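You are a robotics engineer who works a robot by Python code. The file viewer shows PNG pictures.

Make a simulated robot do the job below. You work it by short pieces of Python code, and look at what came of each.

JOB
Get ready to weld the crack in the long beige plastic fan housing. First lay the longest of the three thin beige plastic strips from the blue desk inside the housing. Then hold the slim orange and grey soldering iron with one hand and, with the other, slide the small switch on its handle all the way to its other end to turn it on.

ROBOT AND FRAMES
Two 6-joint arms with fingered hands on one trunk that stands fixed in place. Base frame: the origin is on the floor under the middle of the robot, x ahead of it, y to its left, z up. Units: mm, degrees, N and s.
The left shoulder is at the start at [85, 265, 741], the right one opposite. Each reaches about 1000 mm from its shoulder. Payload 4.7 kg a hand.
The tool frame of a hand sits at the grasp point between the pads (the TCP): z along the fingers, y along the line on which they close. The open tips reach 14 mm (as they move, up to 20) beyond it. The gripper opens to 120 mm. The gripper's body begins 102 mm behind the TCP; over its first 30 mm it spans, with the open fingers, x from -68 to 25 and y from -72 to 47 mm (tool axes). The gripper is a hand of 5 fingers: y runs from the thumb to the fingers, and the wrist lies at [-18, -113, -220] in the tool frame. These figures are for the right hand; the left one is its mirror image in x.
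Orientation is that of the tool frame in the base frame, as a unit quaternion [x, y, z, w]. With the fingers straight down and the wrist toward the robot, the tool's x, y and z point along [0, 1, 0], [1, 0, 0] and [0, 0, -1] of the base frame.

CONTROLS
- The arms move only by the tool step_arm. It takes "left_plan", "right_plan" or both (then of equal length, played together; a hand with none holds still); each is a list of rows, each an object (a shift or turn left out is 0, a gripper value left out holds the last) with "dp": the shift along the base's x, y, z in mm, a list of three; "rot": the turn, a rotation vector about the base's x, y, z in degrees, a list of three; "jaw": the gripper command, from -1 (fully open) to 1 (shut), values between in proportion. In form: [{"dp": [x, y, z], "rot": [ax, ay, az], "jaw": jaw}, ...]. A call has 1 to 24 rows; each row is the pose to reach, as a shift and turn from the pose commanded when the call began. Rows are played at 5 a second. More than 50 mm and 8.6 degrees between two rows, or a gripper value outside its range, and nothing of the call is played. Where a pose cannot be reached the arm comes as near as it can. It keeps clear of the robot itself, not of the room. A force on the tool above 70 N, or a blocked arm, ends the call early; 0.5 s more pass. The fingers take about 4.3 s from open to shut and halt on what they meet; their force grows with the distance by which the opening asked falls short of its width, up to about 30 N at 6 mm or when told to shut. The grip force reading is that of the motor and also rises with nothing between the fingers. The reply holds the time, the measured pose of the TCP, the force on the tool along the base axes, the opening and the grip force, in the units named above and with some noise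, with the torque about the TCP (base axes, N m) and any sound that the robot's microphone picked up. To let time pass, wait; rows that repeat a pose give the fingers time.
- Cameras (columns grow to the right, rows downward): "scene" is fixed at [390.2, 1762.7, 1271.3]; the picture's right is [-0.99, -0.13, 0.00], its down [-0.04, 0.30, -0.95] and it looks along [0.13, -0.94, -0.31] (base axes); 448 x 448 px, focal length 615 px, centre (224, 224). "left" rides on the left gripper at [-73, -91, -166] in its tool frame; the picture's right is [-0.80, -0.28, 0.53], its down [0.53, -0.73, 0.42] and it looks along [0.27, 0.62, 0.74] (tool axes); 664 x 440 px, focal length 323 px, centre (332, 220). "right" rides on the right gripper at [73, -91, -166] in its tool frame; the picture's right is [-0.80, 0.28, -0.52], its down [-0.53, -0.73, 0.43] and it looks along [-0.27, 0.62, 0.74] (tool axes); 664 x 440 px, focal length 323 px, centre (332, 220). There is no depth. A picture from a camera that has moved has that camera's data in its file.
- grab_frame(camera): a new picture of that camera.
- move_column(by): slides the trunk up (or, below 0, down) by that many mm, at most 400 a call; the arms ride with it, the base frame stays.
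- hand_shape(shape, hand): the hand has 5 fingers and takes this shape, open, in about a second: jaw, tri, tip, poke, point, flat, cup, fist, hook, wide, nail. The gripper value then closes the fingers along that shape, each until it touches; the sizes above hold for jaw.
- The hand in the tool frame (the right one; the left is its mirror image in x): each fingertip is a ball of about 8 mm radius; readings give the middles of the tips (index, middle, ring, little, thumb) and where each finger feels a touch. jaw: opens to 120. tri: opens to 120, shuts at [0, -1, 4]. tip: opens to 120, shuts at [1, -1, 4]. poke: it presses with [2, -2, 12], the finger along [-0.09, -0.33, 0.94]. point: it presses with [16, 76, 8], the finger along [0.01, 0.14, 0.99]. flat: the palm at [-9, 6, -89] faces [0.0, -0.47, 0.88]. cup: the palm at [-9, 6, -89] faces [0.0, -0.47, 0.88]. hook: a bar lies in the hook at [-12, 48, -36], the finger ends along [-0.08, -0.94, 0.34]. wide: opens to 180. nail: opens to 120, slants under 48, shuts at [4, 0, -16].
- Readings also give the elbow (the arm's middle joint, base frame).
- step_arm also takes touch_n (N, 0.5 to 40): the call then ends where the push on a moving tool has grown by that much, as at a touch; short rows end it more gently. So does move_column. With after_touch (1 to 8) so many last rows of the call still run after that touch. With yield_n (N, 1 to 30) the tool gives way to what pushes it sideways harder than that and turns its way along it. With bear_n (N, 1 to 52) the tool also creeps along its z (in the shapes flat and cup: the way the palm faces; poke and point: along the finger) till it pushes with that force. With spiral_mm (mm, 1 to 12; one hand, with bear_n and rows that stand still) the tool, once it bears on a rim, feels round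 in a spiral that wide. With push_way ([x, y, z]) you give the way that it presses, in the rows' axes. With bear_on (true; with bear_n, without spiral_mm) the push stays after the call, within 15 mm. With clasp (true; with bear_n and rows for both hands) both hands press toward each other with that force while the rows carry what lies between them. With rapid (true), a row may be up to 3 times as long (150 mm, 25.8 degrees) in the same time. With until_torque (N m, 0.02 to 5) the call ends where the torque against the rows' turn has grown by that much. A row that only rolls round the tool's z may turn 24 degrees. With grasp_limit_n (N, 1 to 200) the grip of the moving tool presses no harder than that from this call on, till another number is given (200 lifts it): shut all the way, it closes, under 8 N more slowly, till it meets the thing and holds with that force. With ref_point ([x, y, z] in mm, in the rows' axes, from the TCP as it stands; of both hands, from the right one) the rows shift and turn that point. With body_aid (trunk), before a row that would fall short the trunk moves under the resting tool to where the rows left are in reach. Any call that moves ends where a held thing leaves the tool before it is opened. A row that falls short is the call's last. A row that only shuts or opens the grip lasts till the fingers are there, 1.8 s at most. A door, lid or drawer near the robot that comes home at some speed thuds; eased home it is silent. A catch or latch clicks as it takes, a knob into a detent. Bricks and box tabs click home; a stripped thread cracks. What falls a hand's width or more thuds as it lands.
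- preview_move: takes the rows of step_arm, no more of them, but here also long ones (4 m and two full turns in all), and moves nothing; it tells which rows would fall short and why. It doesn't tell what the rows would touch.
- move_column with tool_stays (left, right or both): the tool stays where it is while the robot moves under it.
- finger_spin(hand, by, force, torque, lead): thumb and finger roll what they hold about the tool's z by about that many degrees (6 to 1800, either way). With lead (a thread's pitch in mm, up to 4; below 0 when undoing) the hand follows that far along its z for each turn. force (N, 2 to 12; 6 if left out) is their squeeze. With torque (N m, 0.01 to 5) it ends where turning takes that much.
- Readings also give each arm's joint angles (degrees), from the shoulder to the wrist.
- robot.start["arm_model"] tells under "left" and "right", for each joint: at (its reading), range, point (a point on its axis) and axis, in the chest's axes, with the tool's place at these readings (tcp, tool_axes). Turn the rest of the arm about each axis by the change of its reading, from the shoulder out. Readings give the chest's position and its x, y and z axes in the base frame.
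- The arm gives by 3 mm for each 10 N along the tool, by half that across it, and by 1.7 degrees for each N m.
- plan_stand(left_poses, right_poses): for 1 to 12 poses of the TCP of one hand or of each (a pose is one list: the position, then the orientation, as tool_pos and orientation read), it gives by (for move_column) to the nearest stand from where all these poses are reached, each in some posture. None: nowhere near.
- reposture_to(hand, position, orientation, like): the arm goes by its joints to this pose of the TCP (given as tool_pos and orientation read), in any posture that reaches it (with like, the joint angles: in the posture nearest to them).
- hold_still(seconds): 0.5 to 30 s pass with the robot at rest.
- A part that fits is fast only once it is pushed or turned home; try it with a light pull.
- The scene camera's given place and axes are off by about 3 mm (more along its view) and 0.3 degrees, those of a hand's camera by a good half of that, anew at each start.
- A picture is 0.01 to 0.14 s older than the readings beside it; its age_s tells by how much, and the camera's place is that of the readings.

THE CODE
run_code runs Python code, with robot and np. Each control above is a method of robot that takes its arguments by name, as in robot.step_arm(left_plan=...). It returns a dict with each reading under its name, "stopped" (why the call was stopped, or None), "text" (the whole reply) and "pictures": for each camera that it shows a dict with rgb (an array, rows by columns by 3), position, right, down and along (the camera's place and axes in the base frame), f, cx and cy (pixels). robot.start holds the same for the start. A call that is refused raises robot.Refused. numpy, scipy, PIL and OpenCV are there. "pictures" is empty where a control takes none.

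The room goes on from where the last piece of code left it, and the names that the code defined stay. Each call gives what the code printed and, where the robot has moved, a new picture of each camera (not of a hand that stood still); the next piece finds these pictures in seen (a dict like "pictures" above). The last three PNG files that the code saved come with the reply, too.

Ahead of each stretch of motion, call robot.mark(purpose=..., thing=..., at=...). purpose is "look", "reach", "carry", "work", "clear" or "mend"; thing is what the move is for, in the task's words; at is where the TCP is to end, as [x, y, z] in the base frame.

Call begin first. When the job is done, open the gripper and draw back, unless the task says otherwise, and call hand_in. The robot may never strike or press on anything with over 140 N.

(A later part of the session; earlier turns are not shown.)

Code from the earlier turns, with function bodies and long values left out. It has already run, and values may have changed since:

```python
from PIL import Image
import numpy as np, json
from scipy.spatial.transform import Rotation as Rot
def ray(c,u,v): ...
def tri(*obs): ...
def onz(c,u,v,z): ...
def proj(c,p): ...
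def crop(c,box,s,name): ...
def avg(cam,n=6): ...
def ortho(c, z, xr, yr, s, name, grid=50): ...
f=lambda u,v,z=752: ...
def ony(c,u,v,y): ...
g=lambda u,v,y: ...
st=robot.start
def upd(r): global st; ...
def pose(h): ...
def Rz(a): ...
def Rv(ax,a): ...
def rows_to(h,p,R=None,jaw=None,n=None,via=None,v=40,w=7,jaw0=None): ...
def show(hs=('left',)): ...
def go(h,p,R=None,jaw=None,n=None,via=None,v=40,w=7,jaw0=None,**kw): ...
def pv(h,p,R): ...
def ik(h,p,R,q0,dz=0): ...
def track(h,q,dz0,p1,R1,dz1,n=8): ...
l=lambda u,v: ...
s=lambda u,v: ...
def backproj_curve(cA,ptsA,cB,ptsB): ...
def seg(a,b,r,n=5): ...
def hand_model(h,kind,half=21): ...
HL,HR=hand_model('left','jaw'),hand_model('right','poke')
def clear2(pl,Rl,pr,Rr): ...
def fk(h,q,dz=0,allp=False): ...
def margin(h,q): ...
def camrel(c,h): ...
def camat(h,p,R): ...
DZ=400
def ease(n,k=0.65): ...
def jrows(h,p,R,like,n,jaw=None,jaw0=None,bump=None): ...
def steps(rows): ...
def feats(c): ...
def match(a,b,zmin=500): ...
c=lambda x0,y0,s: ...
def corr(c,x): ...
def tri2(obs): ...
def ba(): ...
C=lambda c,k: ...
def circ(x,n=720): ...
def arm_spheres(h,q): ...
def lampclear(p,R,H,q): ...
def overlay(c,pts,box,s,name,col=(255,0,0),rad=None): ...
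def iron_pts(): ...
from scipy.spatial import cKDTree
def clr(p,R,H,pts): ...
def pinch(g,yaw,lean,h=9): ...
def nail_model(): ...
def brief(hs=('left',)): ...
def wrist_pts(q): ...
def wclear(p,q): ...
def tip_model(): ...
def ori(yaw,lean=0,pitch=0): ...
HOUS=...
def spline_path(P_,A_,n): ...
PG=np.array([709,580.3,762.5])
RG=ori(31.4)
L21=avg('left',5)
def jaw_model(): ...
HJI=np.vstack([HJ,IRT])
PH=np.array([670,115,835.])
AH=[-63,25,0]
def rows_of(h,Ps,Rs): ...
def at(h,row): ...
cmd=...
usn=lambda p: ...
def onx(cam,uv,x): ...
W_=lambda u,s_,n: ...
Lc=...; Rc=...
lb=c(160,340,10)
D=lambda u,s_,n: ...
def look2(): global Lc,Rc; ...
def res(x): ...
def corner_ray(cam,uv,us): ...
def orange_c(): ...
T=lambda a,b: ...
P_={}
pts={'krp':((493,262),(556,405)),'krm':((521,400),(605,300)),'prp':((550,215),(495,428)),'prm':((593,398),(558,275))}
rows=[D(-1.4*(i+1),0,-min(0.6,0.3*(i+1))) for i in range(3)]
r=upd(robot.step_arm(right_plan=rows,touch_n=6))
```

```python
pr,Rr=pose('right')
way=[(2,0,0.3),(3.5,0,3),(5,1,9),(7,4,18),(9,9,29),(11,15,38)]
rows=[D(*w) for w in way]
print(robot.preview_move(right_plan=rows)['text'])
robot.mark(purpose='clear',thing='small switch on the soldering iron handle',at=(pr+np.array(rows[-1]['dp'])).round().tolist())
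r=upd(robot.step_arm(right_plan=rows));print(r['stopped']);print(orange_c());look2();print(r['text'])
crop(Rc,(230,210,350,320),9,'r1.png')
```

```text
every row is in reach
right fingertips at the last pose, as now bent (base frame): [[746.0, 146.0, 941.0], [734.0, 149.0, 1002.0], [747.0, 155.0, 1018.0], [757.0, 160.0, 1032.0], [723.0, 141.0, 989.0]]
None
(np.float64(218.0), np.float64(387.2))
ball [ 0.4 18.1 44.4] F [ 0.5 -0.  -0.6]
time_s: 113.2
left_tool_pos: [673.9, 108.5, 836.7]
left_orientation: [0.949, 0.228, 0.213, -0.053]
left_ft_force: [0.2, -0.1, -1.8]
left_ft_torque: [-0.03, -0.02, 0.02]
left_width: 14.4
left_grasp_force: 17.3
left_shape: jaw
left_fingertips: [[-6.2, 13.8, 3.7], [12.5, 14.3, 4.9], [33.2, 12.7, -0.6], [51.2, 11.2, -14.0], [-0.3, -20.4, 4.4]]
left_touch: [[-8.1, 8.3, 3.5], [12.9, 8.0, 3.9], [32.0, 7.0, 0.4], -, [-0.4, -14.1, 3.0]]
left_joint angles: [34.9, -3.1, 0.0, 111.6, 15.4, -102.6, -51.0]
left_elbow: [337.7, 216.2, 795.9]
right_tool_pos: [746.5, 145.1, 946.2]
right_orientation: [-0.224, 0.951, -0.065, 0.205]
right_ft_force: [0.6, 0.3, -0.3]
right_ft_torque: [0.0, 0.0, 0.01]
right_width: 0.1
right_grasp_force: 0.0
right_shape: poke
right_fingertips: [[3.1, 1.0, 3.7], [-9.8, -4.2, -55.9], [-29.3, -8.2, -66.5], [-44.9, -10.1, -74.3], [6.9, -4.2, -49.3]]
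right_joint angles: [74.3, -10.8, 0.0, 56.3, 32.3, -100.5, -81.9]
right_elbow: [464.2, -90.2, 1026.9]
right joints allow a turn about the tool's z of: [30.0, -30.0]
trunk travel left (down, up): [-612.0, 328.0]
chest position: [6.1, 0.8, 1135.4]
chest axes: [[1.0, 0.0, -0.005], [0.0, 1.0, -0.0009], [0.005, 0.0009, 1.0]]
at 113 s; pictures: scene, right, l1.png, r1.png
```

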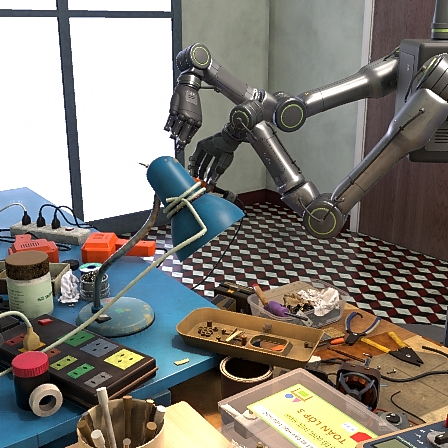

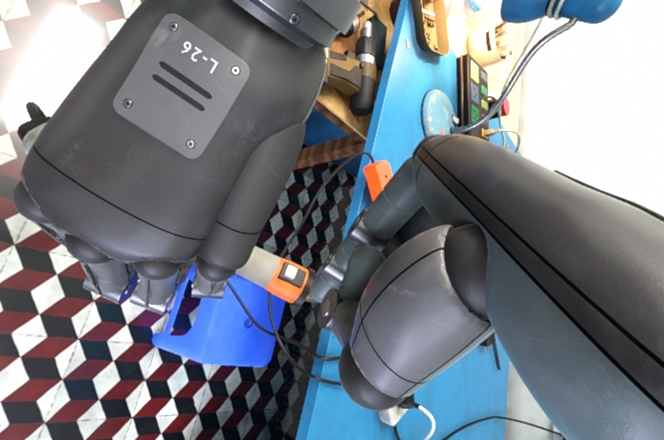

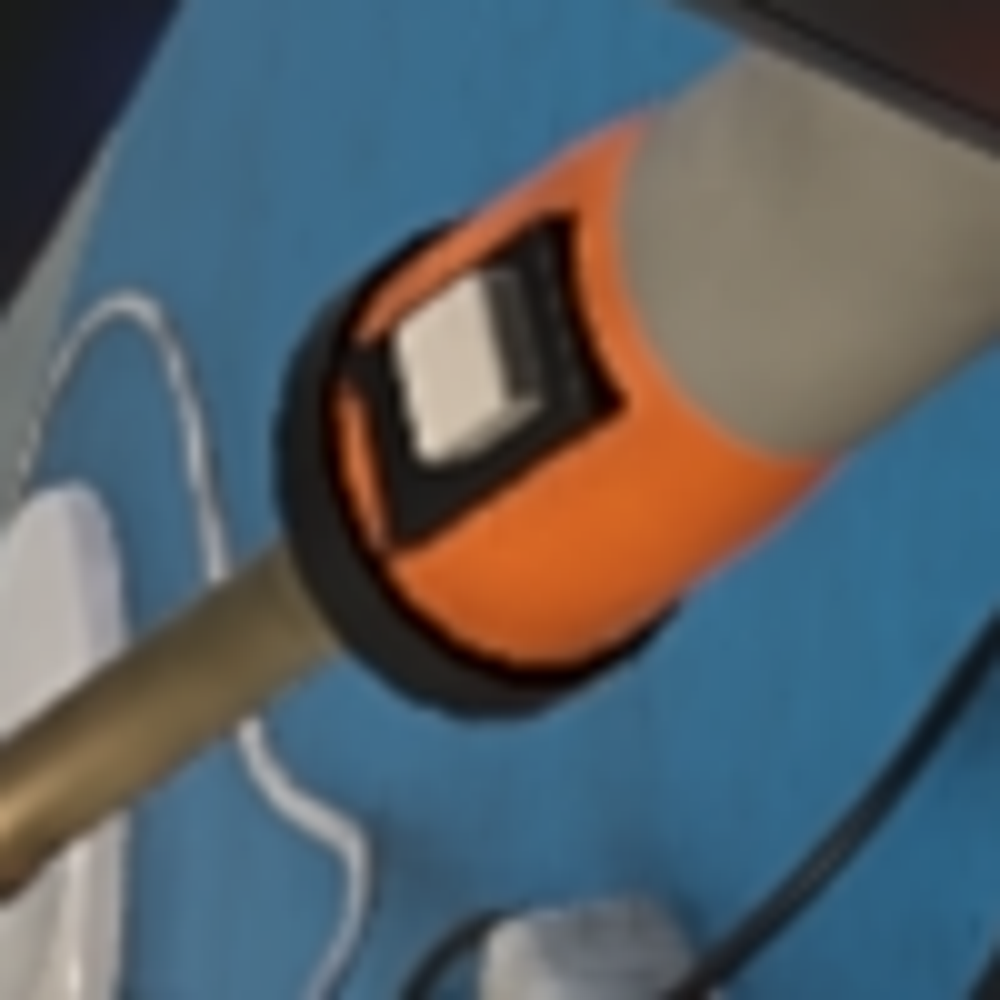

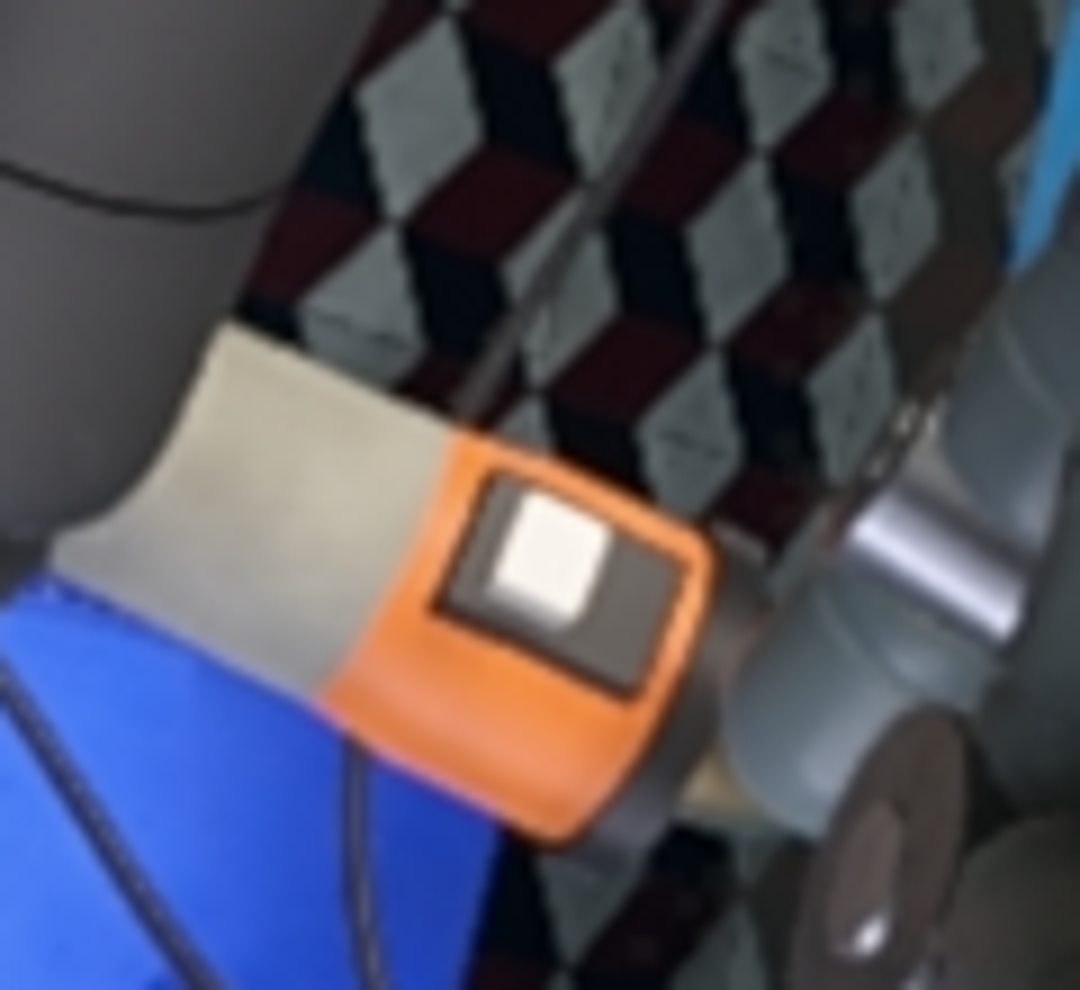

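```python
cl,cr=C(Lc,'left'),C(Rc,'right')
rb2=c(230,210,9)
T2=lambda a,b:tri((cl,*lb(*a)),(cr,*rb2(*b)))
pts={'kfp':((393,320),(577,612)),'kfm':((421,463),(613,522)),'krp':((480,268),(497,578)),'krm':((508,410),(533,490)),'prp':((538,222),(443,597)),'prm':((581,406),(497,473)),'pfp':((342,352),(635,688)),'pfm':((388,542),(683,565))}
Q_={}
for k,(a,b) in pts.items():
    p,e=T2(a,b);Q_[k]=p;print(k,p,e,usn(p))
Rc10=avg('right',12)
crop(Rc10,(270,250,320,300),20,'r1.png')
```

```text
kfp [750.3 157.1 896.1] [0.3, 0.3] [-8.9  2.9  0.4]
kfm [746.6 165.1 894.4] [0.1, 0.1] [-8.7 -6.1 -0.1]
krp [745.3 153.9 892.2] [0.2, 0.2] [-16.    2.8  -0.6]
krm [741.5 161.7 890.6] [0.1, 0.1] [-15.8  -6.   -1. ]
prp [745.6 151.1 888.4] [0.2, 0.2] [-18.7   4.8  -3.9]
prm [740.1 161.7 886.5] [0.1, 0.1] [-18.6  -7.3  -4. ]
pfp [759.2 159.5 896.7] [0.1, 0.1] [-0.7  5.  -3.2]
pfm [754.2 170.6 894. ] [0.0, 0.0] [-0.4 -7.4 -4.3]
at 113 s; pictures: r1.png
```

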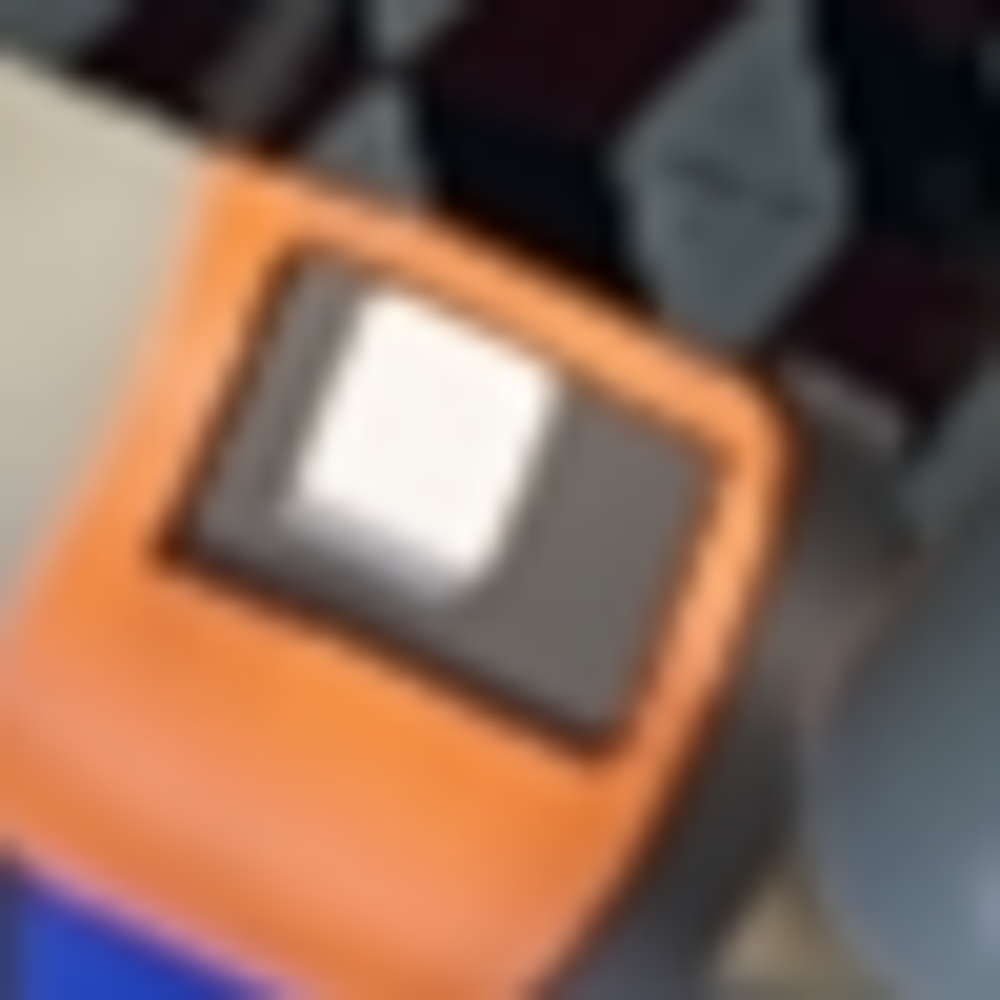

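```python
im=Image.new('RGB',(1328,1760))
im.paste(Image.fromarray(L21['rgb']).resize((1328,880),Image.BICUBIC),(0,0));im.paste(Image.fromarray(Lc['rgb']).resize((1328,880),Image.BICUBIC),(0,880));im.save('cmp.png')
Sc=avg('scene',8);crop(Sc,(120,120,260,260),7,'s1.png')
pl,Rl=pose('left')
pc=(Q_['prp']+Q_['prm']+Q_['pfp']+Q_['pfm'])/4
print('plate centre in tool',Rl.inv().apply(pc-pl))
print(PG,RG.as_quat(),PH,AH)
```

```text
plate centre in tool [105.93544288 -12.17446316 -10.29663237]
[709.  580.3 762.5] [0.48938245 0.87206927 0.         0.        ] [670. 115. 835.] [-63, 25, 0]
at 113 s; pictures: cmp.png, s1.png
```

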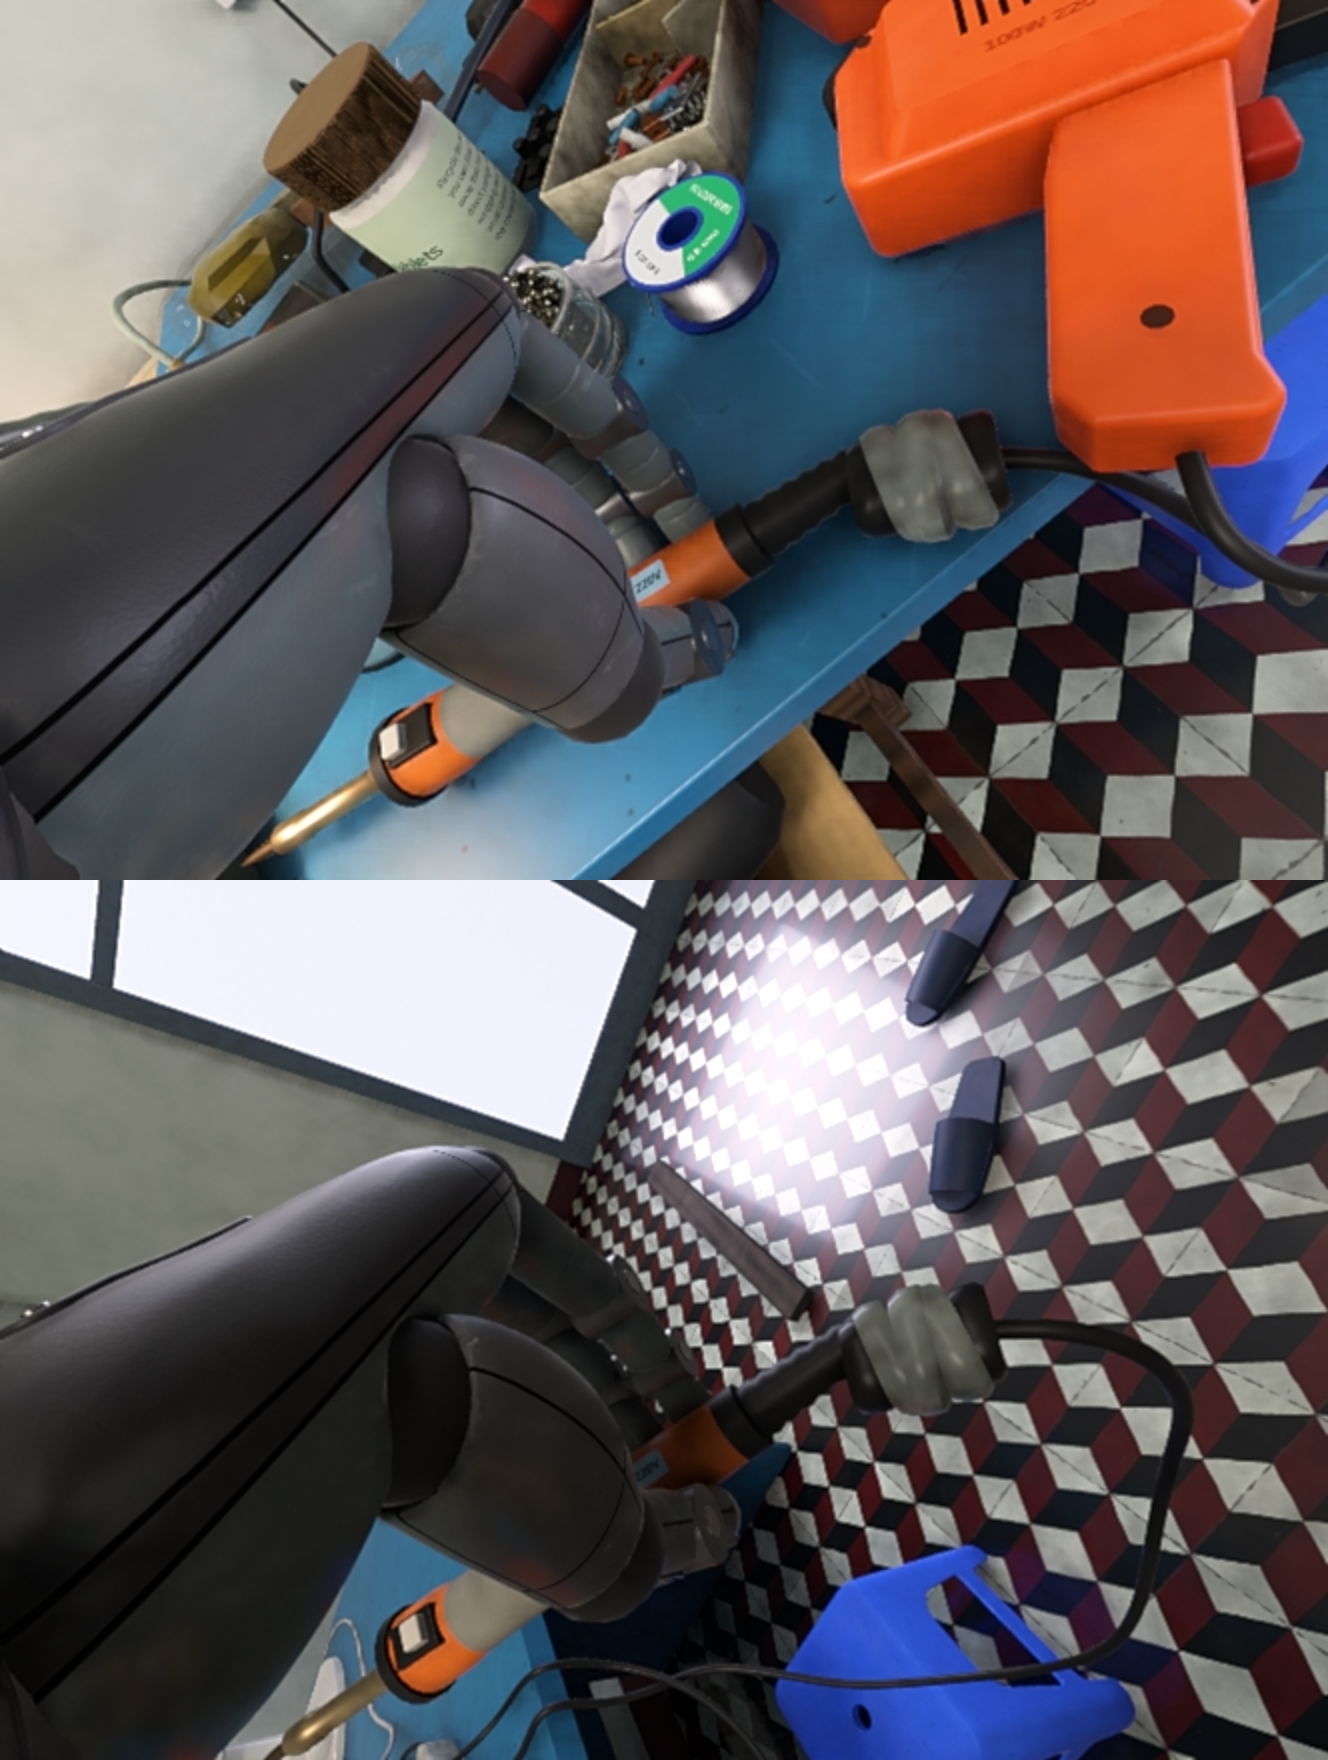

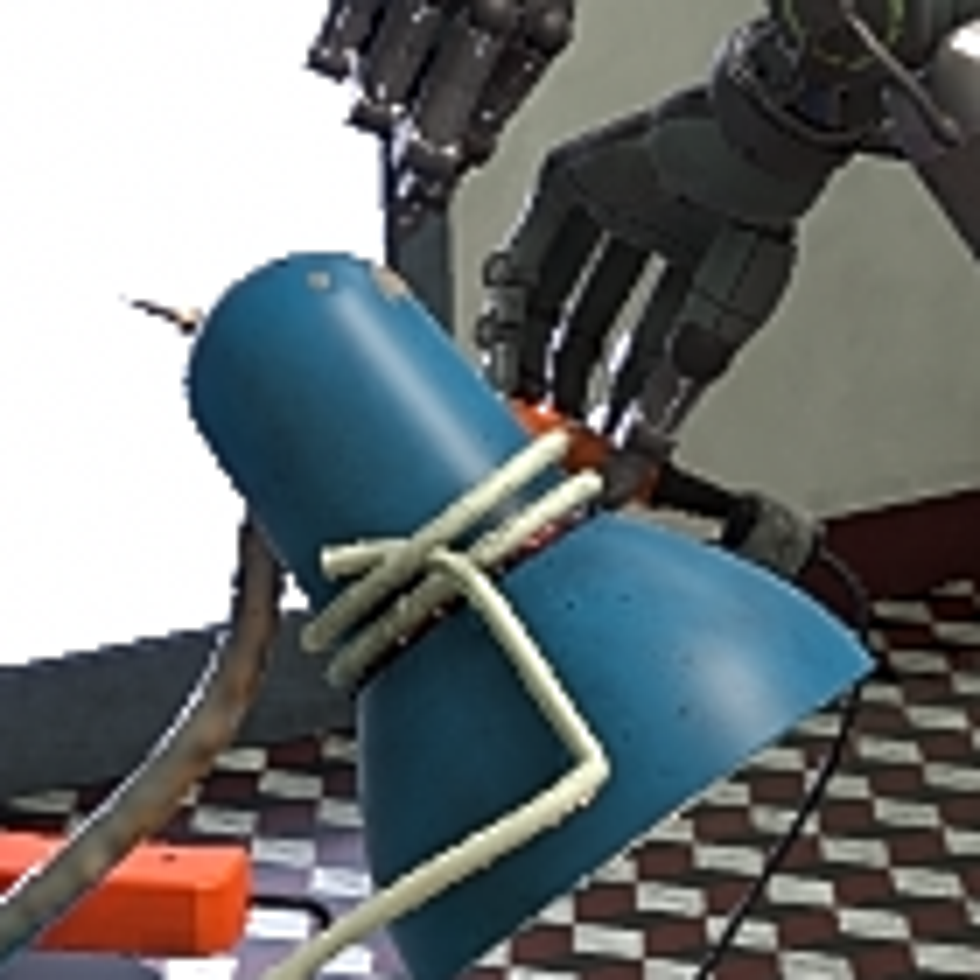

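```python
c21=C(L21,'left')
def tool_pt(cam,p,R,u,v,zt):
    o,d=ray(cam,u,v);o=R.inv().apply(o-p);d=R.inv().apply(d);return (o+d*(zt-o[2])/d[2]).round(1)
print('orig tip',tool_pt(c21,PG,RG,121.5,432.5,1.5),onz(c21,121.5,432.5,761))
print('orig barrel end',tool_pt(c21,PG,RG,137,423,2),'now',tool_pt(cl,pl,Rl,143,(1747-880)/2,2))
print('orig rear',tool_pt(c21,PG,RG,503,229,4),'now',tool_pt(cl,pl,Rl,500,(1330-880)/2,4))
tipS=C(Sc,'scene');o,d=ray(tipS,120+118/7,120+297/7)
for t in np.arange(1560,1680,10):print(Rl.inv().apply(o+d*t-pl).round(1),end=' ')
print()
for nm,(u,v,z) in {'spool near':(700,333,746),'spool top':(690,293,778),'jar':(615,375,746),'edge1':(575,875,745.7),'edge2':(1060,480,745.7),'gun c1':(1058,440,765),'gun c2':(1095,470,765),'gun c3':(1262,463,765)}.items():
    p=onz(c21,u/2,v/2,z);print(nm,p,RG.inv().apply(p-PG).round())
print(HJI[-14:]); print(HOUS.min(0),HOUS.max(0))
```

```text
orig tip [212.5  -9.    1.5] [590.6 757.  761. ]
orig barrel end [194.7  -8.5   2. ] now [186.4 -19.1   2. ]
orig rear [-95.2 -17.5   4. ] now [-94.3 -13.4   4. ]
[ 237.6 -104.6   -3.9] [235.  -95.   -2.8] [232.4 -85.4  -1.8] [229.8 -75.8  -0.7] [227.3 -66.2   0.4] [224.7 -56.6   1.5] [222.1 -47.    2.6] [219.5 -37.4   3.6] [216.9 -27.8   4.7] [214.4 -18.2   5.8] [211.8  -8.6   6.9] [209.2   1.    7.9] 
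spool near [812.9 599.6 746. ] [-38.  99.  16.]
spool top [805.7 584.4 778. ] [-47.  85. -16.]
jar [799.6 639.9 746. ] [  4. 108.  16.]
edge1 [622.3 610.  745.7] [ 71. -59.  17.]
edge2 [742.2 479.  745.7] [-104.  -24.   17.]
gun c1 [744.6 478.  765. ] [-106.  -23.   -2.]
gun c2 [736.4 471.3 765. ] [-107.  -33.   -2.]
gun c3 [736.2 442.9 765. ] [-131.  -48.   -2.]
[[ 37.09090909  -3.36363636   2.          15.        ]
 [ 53.27272727  -3.09090909   2.          15.        ]
 [ 69.45454545  -2.81818182   2.          15.        ]
 [ 85.63636364  -2.54545455   2.          15.        ]
 [101.81818182  -2.27272727   2.          15.        ]
 [118.          -2.           2.          15.        ]
 [118.          -2.           2.           5.        ]
 [132.          -2.14285714   2.           5.        ]
 [146.          -2.28571429   2.           5.        ]
 [160.          -2.42857143   2.           5.        ]
 [174.          -2.57142857   2.           5.        ]
 [188.          -2.71428571   2.           5.        ]
 [202.          -2.85714286   2.           5.        ]
 [216.          -3.           2.           5.        ]]
[349.45 740.24 750.  ] [604.76 903.8  773.  ]
at 113 s; pictures: none, as the robot has not moved
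```

```python
TIP=np.array([214.5,-19,5.]);REAR=np.array([-94.3,-13.4,3])
ht=cKDTree(HOUS)
print('orig',ht.query([590.6,757,761])[0])
ql=np.array(st['left_joint angles']);qr=np.array(st['right_joint angles'])
HJ2=HJI.copy();m=(np.abs(HJ2[:,2]-2)<1e-6)&(HJ2[:,0]>30);HJ2[m,1]=-3-(HJ2[m,0]-5)*0.078
q=ql
for p_,a_ in [([612,290,838],(-28,20)),([612,490,822],(11,13)),(PG,(31.4,0))]:q,e=ik('left',np.array(p_,float),ori(*a_),q,DZ)
qg=q
for yaw in (28.7,26,23,20):
  for dx,dy in ((0,0),(2,6),(2,12)):
    p=PG+RG.apply([dx,dy,0]);R=ori(yaw);q,e=ik('left',p,R,qg,DZ);t=p+R.apply(TIP)
    ax=np.array([p+R.apply(TIP*k) for k in np.linspace(0,1,20)])
    print(yaw,dx,dy,'tip',t.round(),'hous',round(ht.query(t)[0]),'lampbase',round(np.linalg.norm(ax[:,:2]-[735,755],axis=1).min()-73),'rear',RG.inv().apply(p+R.apply(REAR)-PG).round(),'lamp',lampclear(p,R,HJ2,q),wclear(p,q),round(e,1),q.round())
```

```text
orig 14.454618639037186
28.7 0 0 tip [589. 759. 758.] hous 17 lampbase 46 rear [-94. -18.   3.] lamp (136.4, [216.0, -19.0, 2.0]) 173.3 0.0 [ 28.  43.   0.  84.  24. -80.  31.]
28.7 2 6 tip [593. 764. 758.] hous 18 lampbase 40 rear [-92. -12.   3.] lamp (135.5, [216.0, -19.0, 2.0]) 169.5 0.0 [ 28.  43.   0.  82.  24. -79.  30.]
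28.7 2 12 tip [599. 767. 758.] hous 20 lampbase 34 rear [-92.  -6.   3.] lamp (135.2, [216.0, -19.0, 2.0]) 167.7 0.0 [ 29.  43.   0.  81.  24. -79.  29.]
26 0 0 tip [598. 765. 758.] hous 20 lampbase 39 rear [-93. -22.   3.] lamp (135.6, [216.0, -19.0, 2.0]) 168.3 0.0 [ 28.  44.   0.  83.  26. -79.  28.]
26 2 6 tip [602. 770. 758.] hous 22 lampbase 33 rear [-91. -16.   3.] lamp (135.0, [216.0, -19.0, 2.0]) 164.5 0.0 [ 28.  44.   0.  82.  26. -78.  27.]
26 2 12 tip [607. 773. 758.] hous 25 lampbase 27 rear [-91. -10.   3.] lamp (134.9, [216.0, -19.0, 2.0]) 162.7 0.0 [ 29.  44.   0.  80.  26. -78.  27.]
23 0 0 tip [608. 770. 758.] hous 26 lampbase 32 rear [-91. -27.   3.] lamp (135.5, [216.0, -19.0, 2.0]) 162.7 0.0 [ 27.  44.   0.  83.  28. -78.  25.]
23 2 6 tip [612. 775. 758.] hous 28 lampbase 26 rear [-89. -21.   3.] lamp (135.2, [216.0, -19.0, 2.0]) 159.0 0.0 [ 28.  44.   0.  82.  29. -77.  24.]
23 2 12 tip [617. 778. 758.] hous 31 lampbase 20 rear [-89. -15.   3.] lamp (135.6, [216.0, -19.0, 2.0]) 157.2 0.0 [ 29.  44.   0.  80.  29. -76.  24.]
20 0 0 tip [618. 775. 758.] hous 33 lampbase 25 rear [-90. -32.   3.] lamp (136.2, [216.0, -19.0, 2.0]) 157.2 0.0 [ 27.  45.   0.  83.  31. -76.  22.]
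20 2 6 tip [622. 780. 758.] hous 35 lampbase 19 rear [-88. -26.   3.] lamp (136.3, [216.0, -19.0, 2.0]) 153.5 0.0 [ 28.  45.   0.  81.  31. -76.  21.]
20 2 12 tip [627. 783. 758.] hous 39 lampbase 13 rear [-88. -20.   3.] lamp (136.9, [216.0, -19.0, 2.0]) 151.7 0.0 [ 29.  45.   0.  80.  31. -75.  20.]
at 113 s; pictures: none, as the robot has not moved
```

```python
print('other strip',onz(C(Sc,'scene'),182,361,747))
crop(Sc,(130,290,330,390),6,'s1.png')
cmd['left']=pose('left');cmd['right']=pose('right')
PE=PG+RG.apply([2,8,0]);YE=24.5;print(PE)
Pw=[cmd['left'][0],[618,290,838],[618,490,822],[675,575,797],[696,581,786],[706,583.5,779]]
Aw=[(-63,25,0),(-30,20,0),(6,13,0),(21,8.3,0),(23,6.3,0),(24,4.8,0)]
n=22
Ps,As=spline_path(Pw,Aw,n);Rs=[ori(*a) for a in As]
lrows=rows_of('left',Ps,Rs);print(steps(lrows))
PRR=np.array([690,-70,1010.])
rr=rows_to('right',PRR,None,n=12,via=[cmd['right'][0]+[0,-50,50]]);rrows=rr+[rr[-1]]*(n-12);print(steps(rrows))
q=ql
for i,(p,R) in enumerate(zip(Ps,Rs)):
    q,e=ik('left',p,R,q,DZ)
    prr=cmd['right'][0]+rrows[i]['dp']
    ir=R.apply(HJ2[:,:3])+p;hr=cmd['right'][1].apply(HR[:,:3])+prr
    d2=(np.linalg.norm(ir[:,None]-hr[None],axis=2)-HJ2[:,3][:,None]-HR[:,3][None]).min()
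    print(i,p.round(),'tip',(p+R.apply(TIP)).round(),'rear',(p+R.apply(REAR)).round(),'lamp',lampclear(p,R,HJ2,q)[0],'hous',clr(p,R,HJ2,HOUS)[0],'hands',round(d2),round(e,1))
print(robot.preview_move(left_plan=lrows,right_plan=rrows)['text'])
```

```text
other strip [583.  892.7 747. ]
[714.78638711 586.17517865 762.5       ]
(np.float64(33.1), np.float64(6.3))
(np.float64(28.2), np.float64(0.0))
0 [671. 117. 837.] tip [835. 227. 922.] rear [591.  88. 795.] lamp 510.3 hous 583.2 hands 29 0.0
1 [667. 129. 837.] tip [827. 246. 922.] rear [587.  97. 795.] lamp 502.8 hous 568.8 hands 33 0.0
2 [661. 145. 838.] tip [815. 270. 921.] rear [583. 109. 796.] lamp 492.5 hous 542.6 hands 30 0.0
3 [654. 165. 838.] tip [801. 300. 919.] rear [578. 124. 797.] lamp 479.3 hous 510.9 hands 43 0.0
4 [647. 187. 838.] tip [784. 333. 918.] rear [574. 141. 799.] lamp 463.1 hous 474.7 hands 75 0.0
5 [639. 212. 839.] tip [765. 369. 915.] rear [569. 160. 800.] lamp 434.4 hous 434.8 hands 115 0.0
6 [631. 240. 839.] tip [743. 408. 913.] rear [566. 181. 801.] lamp 391.5 hous 392.2 hands 155 0.0
7 [623. 269. 838.] tip [720. 448. 909.] rear [563. 204. 802.] lamp 345.4 hous 348.1 hands 197 0.0
8 [616. 300. 838.] tip [695. 489. 905.] rear [563. 229. 803.] lamp 298.7 hous 303.5 hands 244 0.0
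9 [610. 332. 837.] tip [670. 529. 900.] rear [564. 255. 804.] lamp 252.2 hous 259.4 hands 283 0.0
10 [606. 365. 835.] tip [645. 568. 895.] rear [569. 283. 803.] lamp 207.4 hous 217.5 hands 312 0.0
11 [605. 398. 832.] tip [622. 605. 888.] rear [577. 312. 803.] lamp 165.8 hous 179.3 hands 339 0.0
12 [607. 431. 829.] tip [602. 640. 881.] rear [587. 342. 802.] lamp 128.8 hous 146.0 hands 357 0.0
13 [612. 463. 826.] tip [586. 672. 873.] rear [601. 372. 800.] lamp 97.5 hous 118.5 hands 375 0.0
14 [619. 494. 821.] tip [576. 701. 864.] rear [617. 402. 798.] lamp 74.1 hous 97.0 hands 394 0.0
15 [630. 523. 817.] tip [570. 727. 855.] rear [635. 431. 795.] lamp 60.3 hous 81.9 hands 413 0.0
16 [643. 547. 811.] tip [569. 746. 846.] rear [654. 455. 791.] lamp 57.4 hous 68.4 hands 429 0.0
17 [658. 564. 805.] tip [573. 760. 835.] rear [675. 472. 786.] lamp 61.8 hous 56.3 hands 442 0.0
18 [674. 574. 798.] tip [580. 767. 824.] rear [694. 483. 781.] lamp 70.1 hous 46.7 hands 452 0.0
19 [688. 579. 790.] tip [590. 769. 812.] rear [711. 488. 776.] lamp 80.9 hous 37.4 hands 458 0.0
20 [699. 582. 784.] tip [597. 771. 801.] rear [724. 491. 771.] lamp 92.1 hous 27.3 hands 464 0.0
21 [706. 584. 779.] tip [602. 771. 792.] rear [732. 492. 768.] lamp 101.0 hous 20.8 hands 468 0.0
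right hand would fall short: row 8, 9, 10, 11, 12, 13, 14, 15, 16, 17, 18, 19, 20, 21, 22 (row 8: joint 5 at its end (1 is at the shoulder); short by 20.0 mm and 0.0 degrees; the last pose is in reach with the trunk moved by 200.0 mm; with body_aid the robot looks for a place from which the rows are in reach)
left fingertips at the last pose, as now bent (base frame): [[722.0, 583.0, 774.0], [715.0, 601.0, 774.0], [705.0, 618.0, 782.0], [696.0, 633.0, 796.0], [688.0, 575.0, 774.0]]
right fingertips at the last pose, as now bent (base frame): [[690.0, -69.0, 1005.0], [677.0, -66.0, 1066.0], [690.0, -61.0, 1082.0], [701.0, -55.0, 1096.0], [666.0, -74.0, 1053.0]]
at 113 s; pictures: scene, s1.png
```

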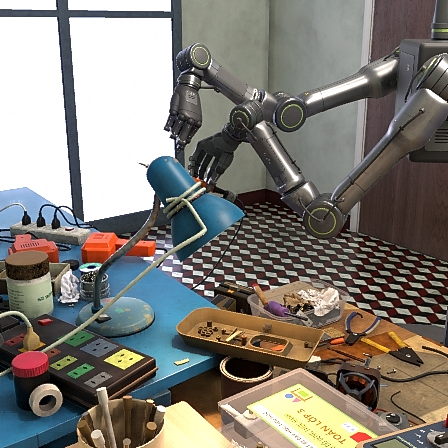

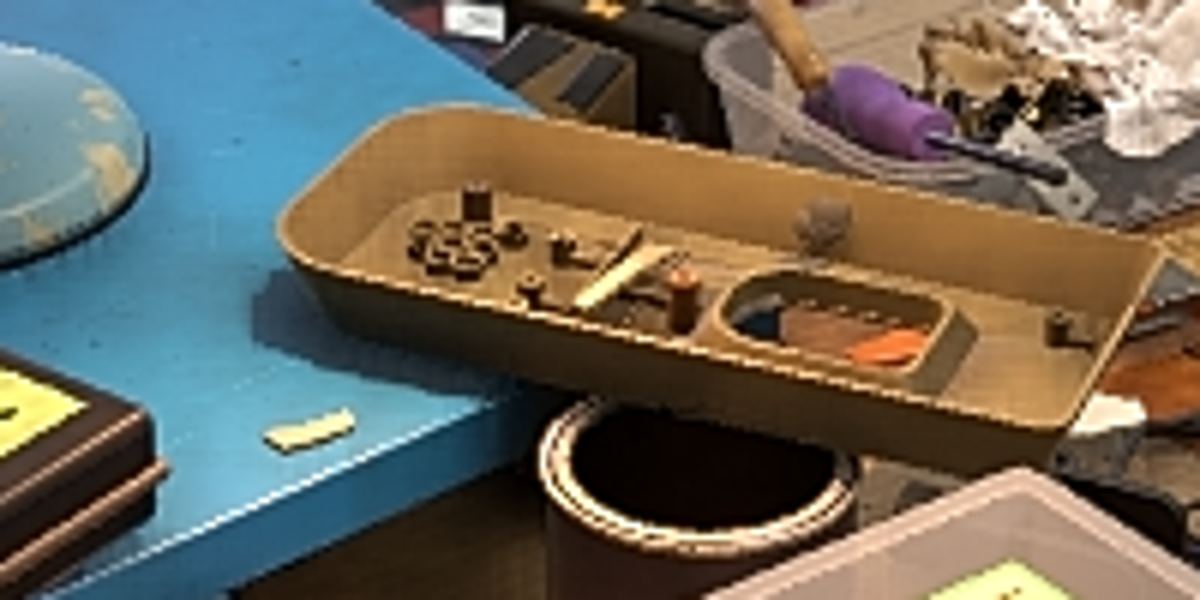

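```python
print('third strip',onz(cr,408,45,747))
PE=PG+RG.apply([5,8,0]);YE=24.3;print(PE,PE+ori(YE).apply(TIP),ht.query(PE+ori(YE).apply(TIP))[0])
Pw=[cmd['left'][0],[618,290,838],[618,490,822],[673,576,796],[694,584,782],[705,587,775]]
Aw=[(-63,25,0),(-30,20,0),(6,13,0),(21,8.3,0),(23,6.3,0),(24,4.8,0)]
Ps,As=spline_path(Pw,Aw,n);Rs=[ori(*a) for a in As]
lrows=rows_of('left',Ps,Rs);print(steps(lrows))
for qq in ([62,3,0,72,22,-85,-70],[58,5,0,78,20,-85,-70],[55,3,0,85,20,-88,-72]):
    print(qq,fk('right',np.array(qq,float),DZ)[0].round())
PRR,RRR=fk('right',np.array([58,5,0,78,20,-85,-70.]),DZ)
rr=rows_to('right',PRR,RRR,n=12,via=[cmd['right'][0]+[0,-60,45]]);rrows=rr+[rr[-1]]*(n-12);print(steps(rrows))
q=ql
for i,(p,R) in enumerate(zip(Ps,Rs)):
    q,e=ik('left',p,R,q,DZ)
    prr=cmd['right'][0]+rrows[i]['dp'];Rrr=Rot.from_rotvec(rrows[i]['rot'],degrees=True)*cmd['right'][1]
    ir=R.apply(HJ2[:,:3])+p;hr=Rrr.apply(HR[:,:3])+prr
    d2=(np.linalg.norm(ir[:,None]-hr[None],axis=2)-HJ2[:,3][:,None]-HR[:,3][None]).min()
    if i<5 or i>15:print(i,p.round(),'tip',(p+R.apply(TIP)).round(),'rear',(p+R.apply(REAR)).round(),'lamp',lampclear(p,R,HJ2,q)[0],'hous',clr(p,R,HJ2,HOUS)[0],'hands',round(d2),round(e,1))
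print(robot.preview_move(left_plan=lrows,right_plan=rrows)['text'])
```

```text
third strip [565.1 714.8 747. ]
[713.22335822 588.73583104 762.5       ] [607.63686604 776.41306107 757.5       ] 24.514178251950455
(np.float64(33.4), np.float64(6.3))
[62, 3, 0, 72, 22, -85, -70] [866. -61. 948.]
[58, 5, 0, 78, 20, -85, -70] [ 863. -104.  942.]
[55, 3, 0, 85, 20, -88, -72] [835. -88. 942.]
(np.float64(35.3), np.float64(4.5))
0 [671. 117. 837.] tip [835. 227. 922.] rear [591.  88. 795.] lamp 510.3 hous 583.2 hands 28 0.0
1 [667. 129. 837.] tip [827. 246. 922.] rear [587.  97. 795.] lamp 502.7 hous 568.7 hands 31 0.0
2 [661. 145. 838.] tip [815. 270. 921.] rear [583. 109. 796.] lamp 492.4 hous 542.4 hands 32 0.0
3 [654. 165. 838.] tip [801. 300. 919.] rear [578. 124. 798.] lamp 479.1 hous 510.6 hands 47 0.0
4 [647. 187. 839.] tip [784. 333. 918.] rear [574. 141. 799.] lamp 462.8 hous 474.2 hands 70 0.0
16 [645. 549. 812.] tip [569. 747. 846.] rear [657. 456. 791.] lamp 57.0 hous 68.1 hands 475 0.0
17 [659. 566. 804.] tip [572. 761. 834.] rear [677. 474. 786.] lamp 62.5 hous 55.3 hands 482 0.0
18 [674. 576. 795.] tip [579. 768. 821.] rear [695. 485. 779.] lamp 72.4 hous 43.8 hands 487 0.0
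19 [687. 582. 786.] tip [588. 772. 808.] rear [711. 491. 772.] lamp 84.6 hous 32.5 hands 490 0.0
20 [698. 585. 779.] tip [596. 774. 796.] rear [723. 494. 767.] lamp 95.8 hous 22.2 hands 492 0.0
21 [705. 587. 775.] tip [601. 775. 788.] rear [731. 496. 764.] lamp 104.1 hous 16.4 hands 495 0.0
every row is in reach
left fingertips at the last pose, as now bent (base frame): [[721.0, 586.0, 770.0], [714.0, 605.0, 770.0], [704.0, 622.0, 778.0], [695.0, 637.0, 792.0], [687.0, 579.0, 770.0]]
right fingertips at the last pose, as now bent (base frame): [[864.0, -103.0, 937.0], [835.0, -92.0, 990.0], [842.0, -94.0, 1011.0], [848.0, -96.0, 1027.0], [827.0, -92.0, 973.0]]
at 113 s; pictures: scene
```

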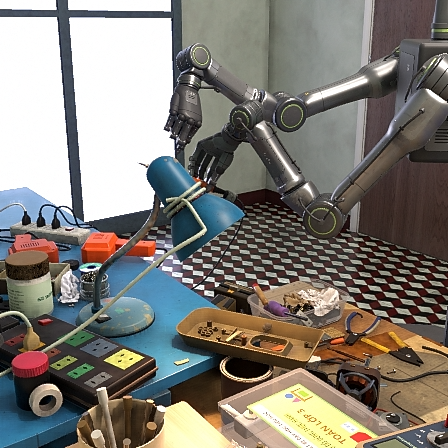

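```python
best=None
for a1 in range(20,60,3):
  for a4 in range(85,125,3):
    qq=np.array([a1,6,0,a4,16,-92,-68.]);p_,R_=fk('right',qq,DZ);e=np.hypot(p_[0]-690,p_[2]-950)
    if best is None or e<best[0]:best=(e,qq,p_,R_)
print(best[:3]);PRR,RRR=best[2:]
rr=rows_to('right',PRR,RRR,n=12,via=[cmd['right'][0]+[0,-70,45]]);rrows=rr+[rr[-1]]*(n-12);print(steps(rrows))
dm=[]
for i,(p,R) in enumerate(zip(Ps,Rs)):
    prr=cmd['right'][0]+rrows[i]['dp'];Rrr=Rot.from_rotvec(rrows[i]['rot'],degrees=True)*cmd['right'][1]
    ir=R.apply(HJ2[:,:3])+p;hr=Rrr.apply(HR[:,:3])+prr
    dm.append(round((np.linalg.norm(ir[:,None]-hr[None],axis=2)-HJ2[:,3][:,None]-HR[:,3][None]).min()))
pv=robot.preview_move(left_plan=lrows,right_plan=rrows)['text'];print(dm,pv[:200])
if pv.startswith('every') and min(dm)>20 and best[0]<60:
    robot.mark(purpose='carry',thing='slim orange and grey soldering iron',at=PE.round().tolist())
    r=upd(robot.step_arm(left_plan=lrows,right_plan=rrows));print(r['stopped']);print(r['text'])
    Lc=avg('left',5);Image.fromarray(Lc['rgb']).resize((1328,880),Image.BICUBIC).save('full.png')
    Sc=avg('scene',8);crop(Sc,(90,230,250,350),7,'s1.png')
```

```text
(np.float64(16.009578975086164), array([ 35.,   6.,   0., 124.,  16., -92., -68.]), array([ 704.47514151, -184.14903741,  956.8393638 ]))
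(np.float64(41.8), np.float64(6.0))
[27, 27, 26, 43, 74, 106, 148, 204, 267, 322, 363, 399, 420, 442, 465, 487, 506, 522, 534, 542, 548, 552] every row is in reach
left fingertips at the last pose, as now bent (base frame): [[721.0, 586.0, 770.0], [714.0, 605.0, 770.0], [704.0, 622.0, 778.0], [695.0, 637.0, 792.0], [687.0, 579.0, 770.0]]
ri
None
time_s: 118.9
left_tool_pos: [704.3, 587.8, 775.2]
left_orientation: [0.546, 0.837, 0.021, -0.034]
left_ft_force: [-0.5, -0.3, -2.5]
left_ft_torque: [-0.04, 0.01, 0.01]
left_width: 13.4
left_grasp_force: 17.2
left_shape: jaw
left_fingertips: [[-8.6, 13.9, 4.3], [12.5, 14.3, 4.9], [32.0, 14.5, -1.1], [51.2, 11.2, -14.0], [-0.3, -20.4, 4.4]]
left_touch: [[-8.1, 8.4, 4.6], [12.9, 9.1, 4.6], [32.2, 8.0, -0.9], -, [1.3, -13.3, 3.1]]
left_joint angles: [28.1, 44.2, 0.0, 85.6, 24.2, -82.2, 24.7]
left_elbow: [286.7, 544.9, 887.1]
right_tool_pos: [706.3, -183.2, 957.1]
right_orientation: [0.155, 0.862, -0.093, 0.474]
right_ft_force: [0.0, 0.3, 0.0]
right_ft_torque: [-0.01, 0.01, 0.02]
right_width: 0.1
right_grasp_force: 0.0
right_shape: poke
right_fingertips: [[3.1, 1.0, 3.7], [-9.8, -4.2, -55.9], [-29.3, -8.2, -66.5], [-44.9, -10.1, -74.3], [6.9, -4.2, -49.3]]
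right_joint angles: [35.2, 6.2, 0.0, 124.5, 16.3, -92.5, -67.8]
right_elbow: [353.2, -282.5, 806.3]
left joints allow a turn about the tool's z of: [90.0, -90.0]
right joints allow a turn about the tool's z of: [50.0, -30.0]
trunk travel left (down, up): [-612.0, 328.0]
chest position: [5.3, 1.6, 1134.3]
chest axes: [[1.0, 0.0, -0.0043], [0.0, 1.0, -0.0016], [0.0043, 0.0016, 1.0]]
at 119 s; pictures: scene, right, left, full.png, s1.png
```

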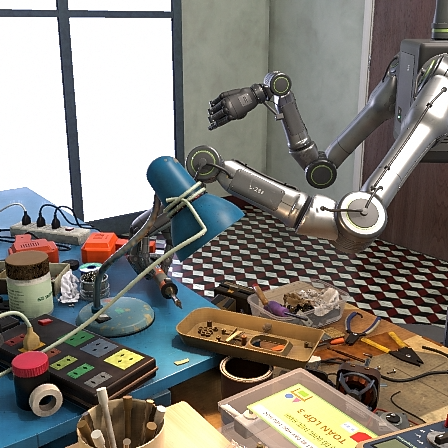

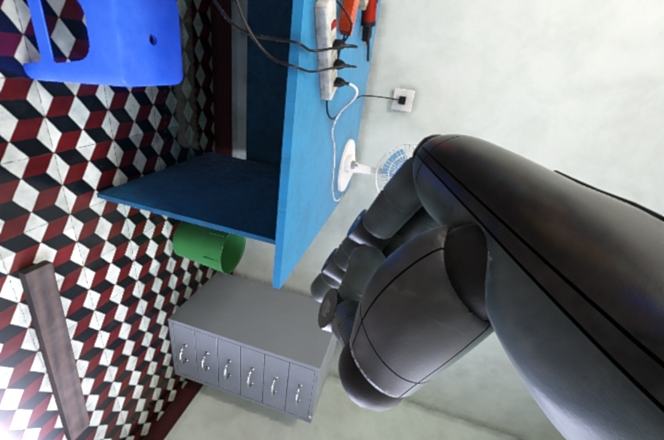

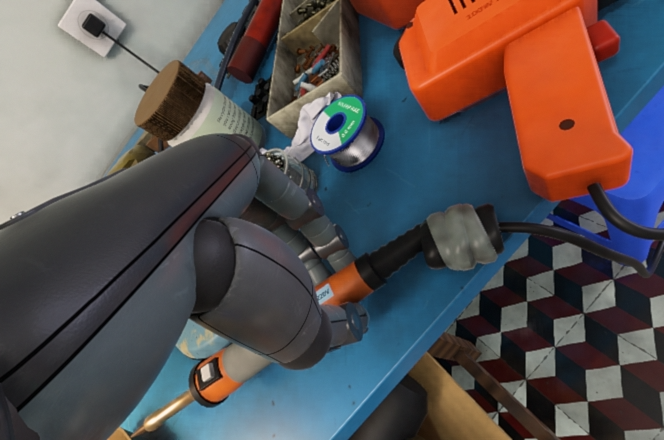

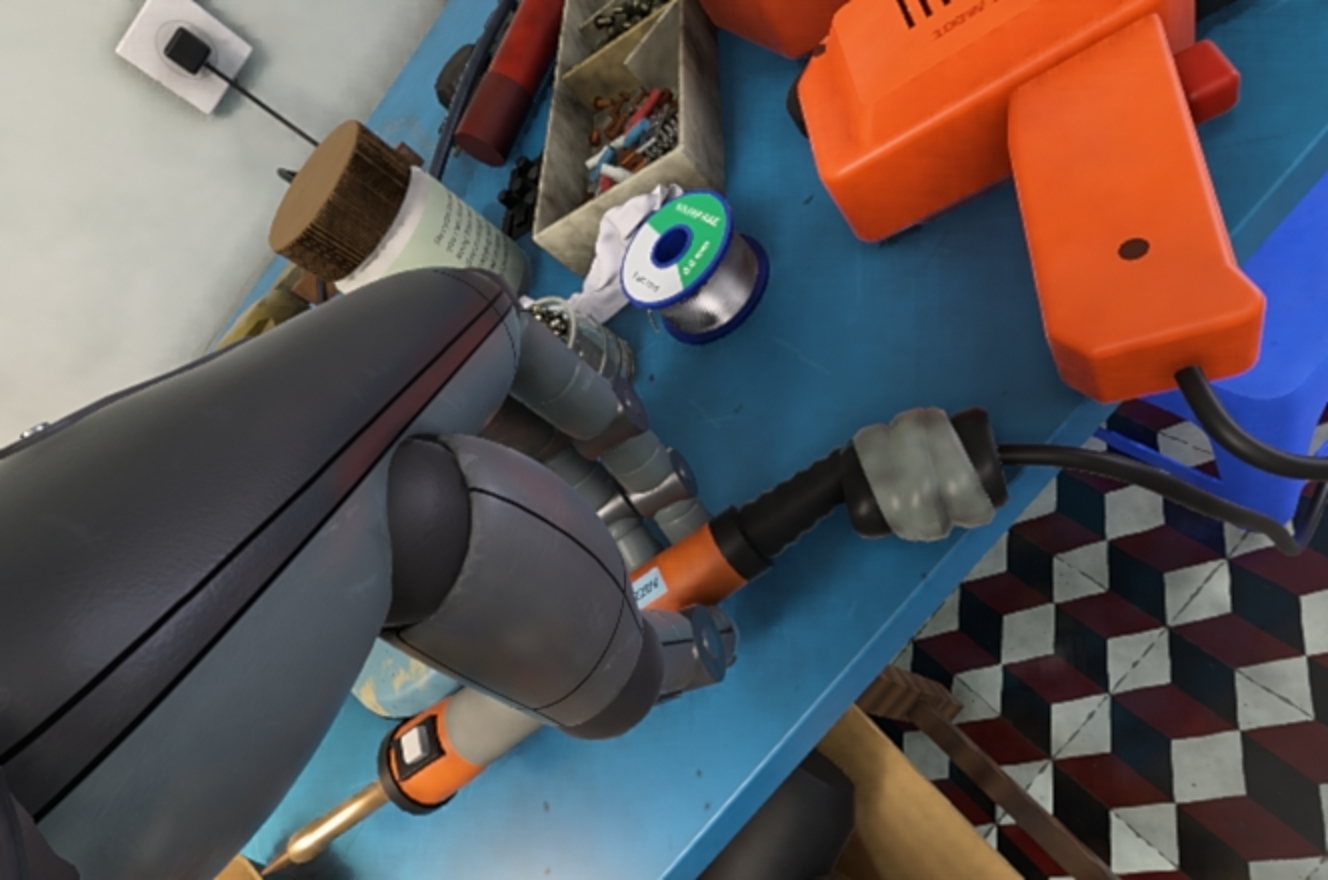

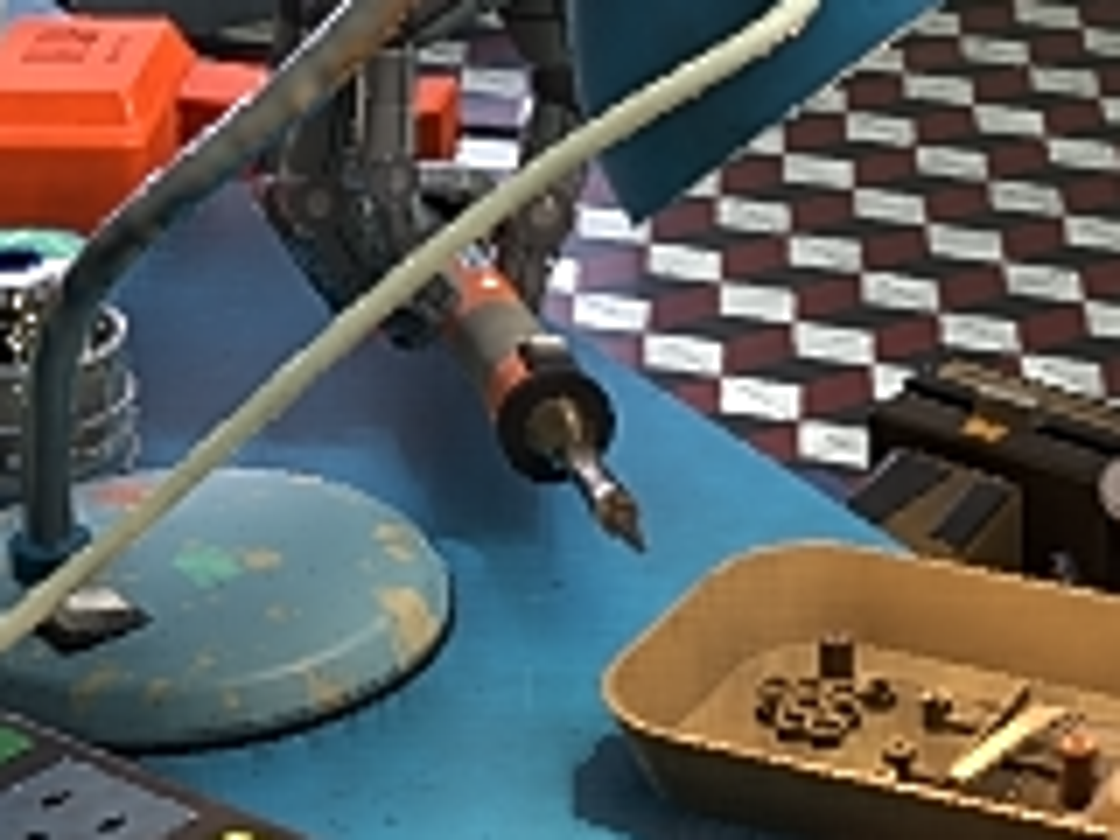

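```python
cl,cs=C(Lc,'left'),C(Sc,'scene')
pl,Rl=pose('left')
t,e=tri((cl,130.5,438),(cs,90+645/7,230+552/7));print(t,e,Rl.inv().apply(t-pl).round(1))
print('rim',onz(cl,120,428.5,773),onz(cl,131,438,773),onz(cs,90+603/7,230+690/7,773),onz(cs,90+710/7,230+570/7,773),onz(cs,90+660/7,230+618/7,773))
TIP2=Rl.inv().apply(t-pl)
for dy,ye in((8,24.3),(9,23.5),(10,23)):
    p=PG+RG.apply([3,dy,0]);tt=p+ori(ye).apply(TIP2);print(dy,ye,p.round(1),tt.round(),ht.query(tt)[0].round(),ht.query([tt[0],tt[1],773])[0].round(),RG.inv().apply(p+ori(ye).apply(REAR)-PG).round())
print('lamp base edge',onz(cs,90+455/7,230+605/7,748),onz(cl,200,359,747))
```

```text
[605.5 774.1 782.5] [0.9, 0.9] [210.2 -15.3   9.5]
rim [605.7 815.  773. ] [601.6 791.8 773. ] [605.2 832.1 773. ] [591.6 763.  773. ] [599.  791.9 773. ]
Traceback (most recent call last):
  File "code87", line 7, in <module>
    p=PG+RG.apply([3,dy,0]);tt=p+ori(ye).apply(TIP2);print(dy,ye,p.round(1),tt.round(),ht.query(tt)[0].round(),ht.query([tt[0],tt[1],773])[0].round(),RG.inv().apply(p+ori(ye).apply(REAR)-PG).round())
                                                                                       ^^^^^^^^^^^^^^^^^^^^^
AttributeError: 'float' object has no attribute 'round'
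at 119 s; pictures: none, as the robot has not moved
```

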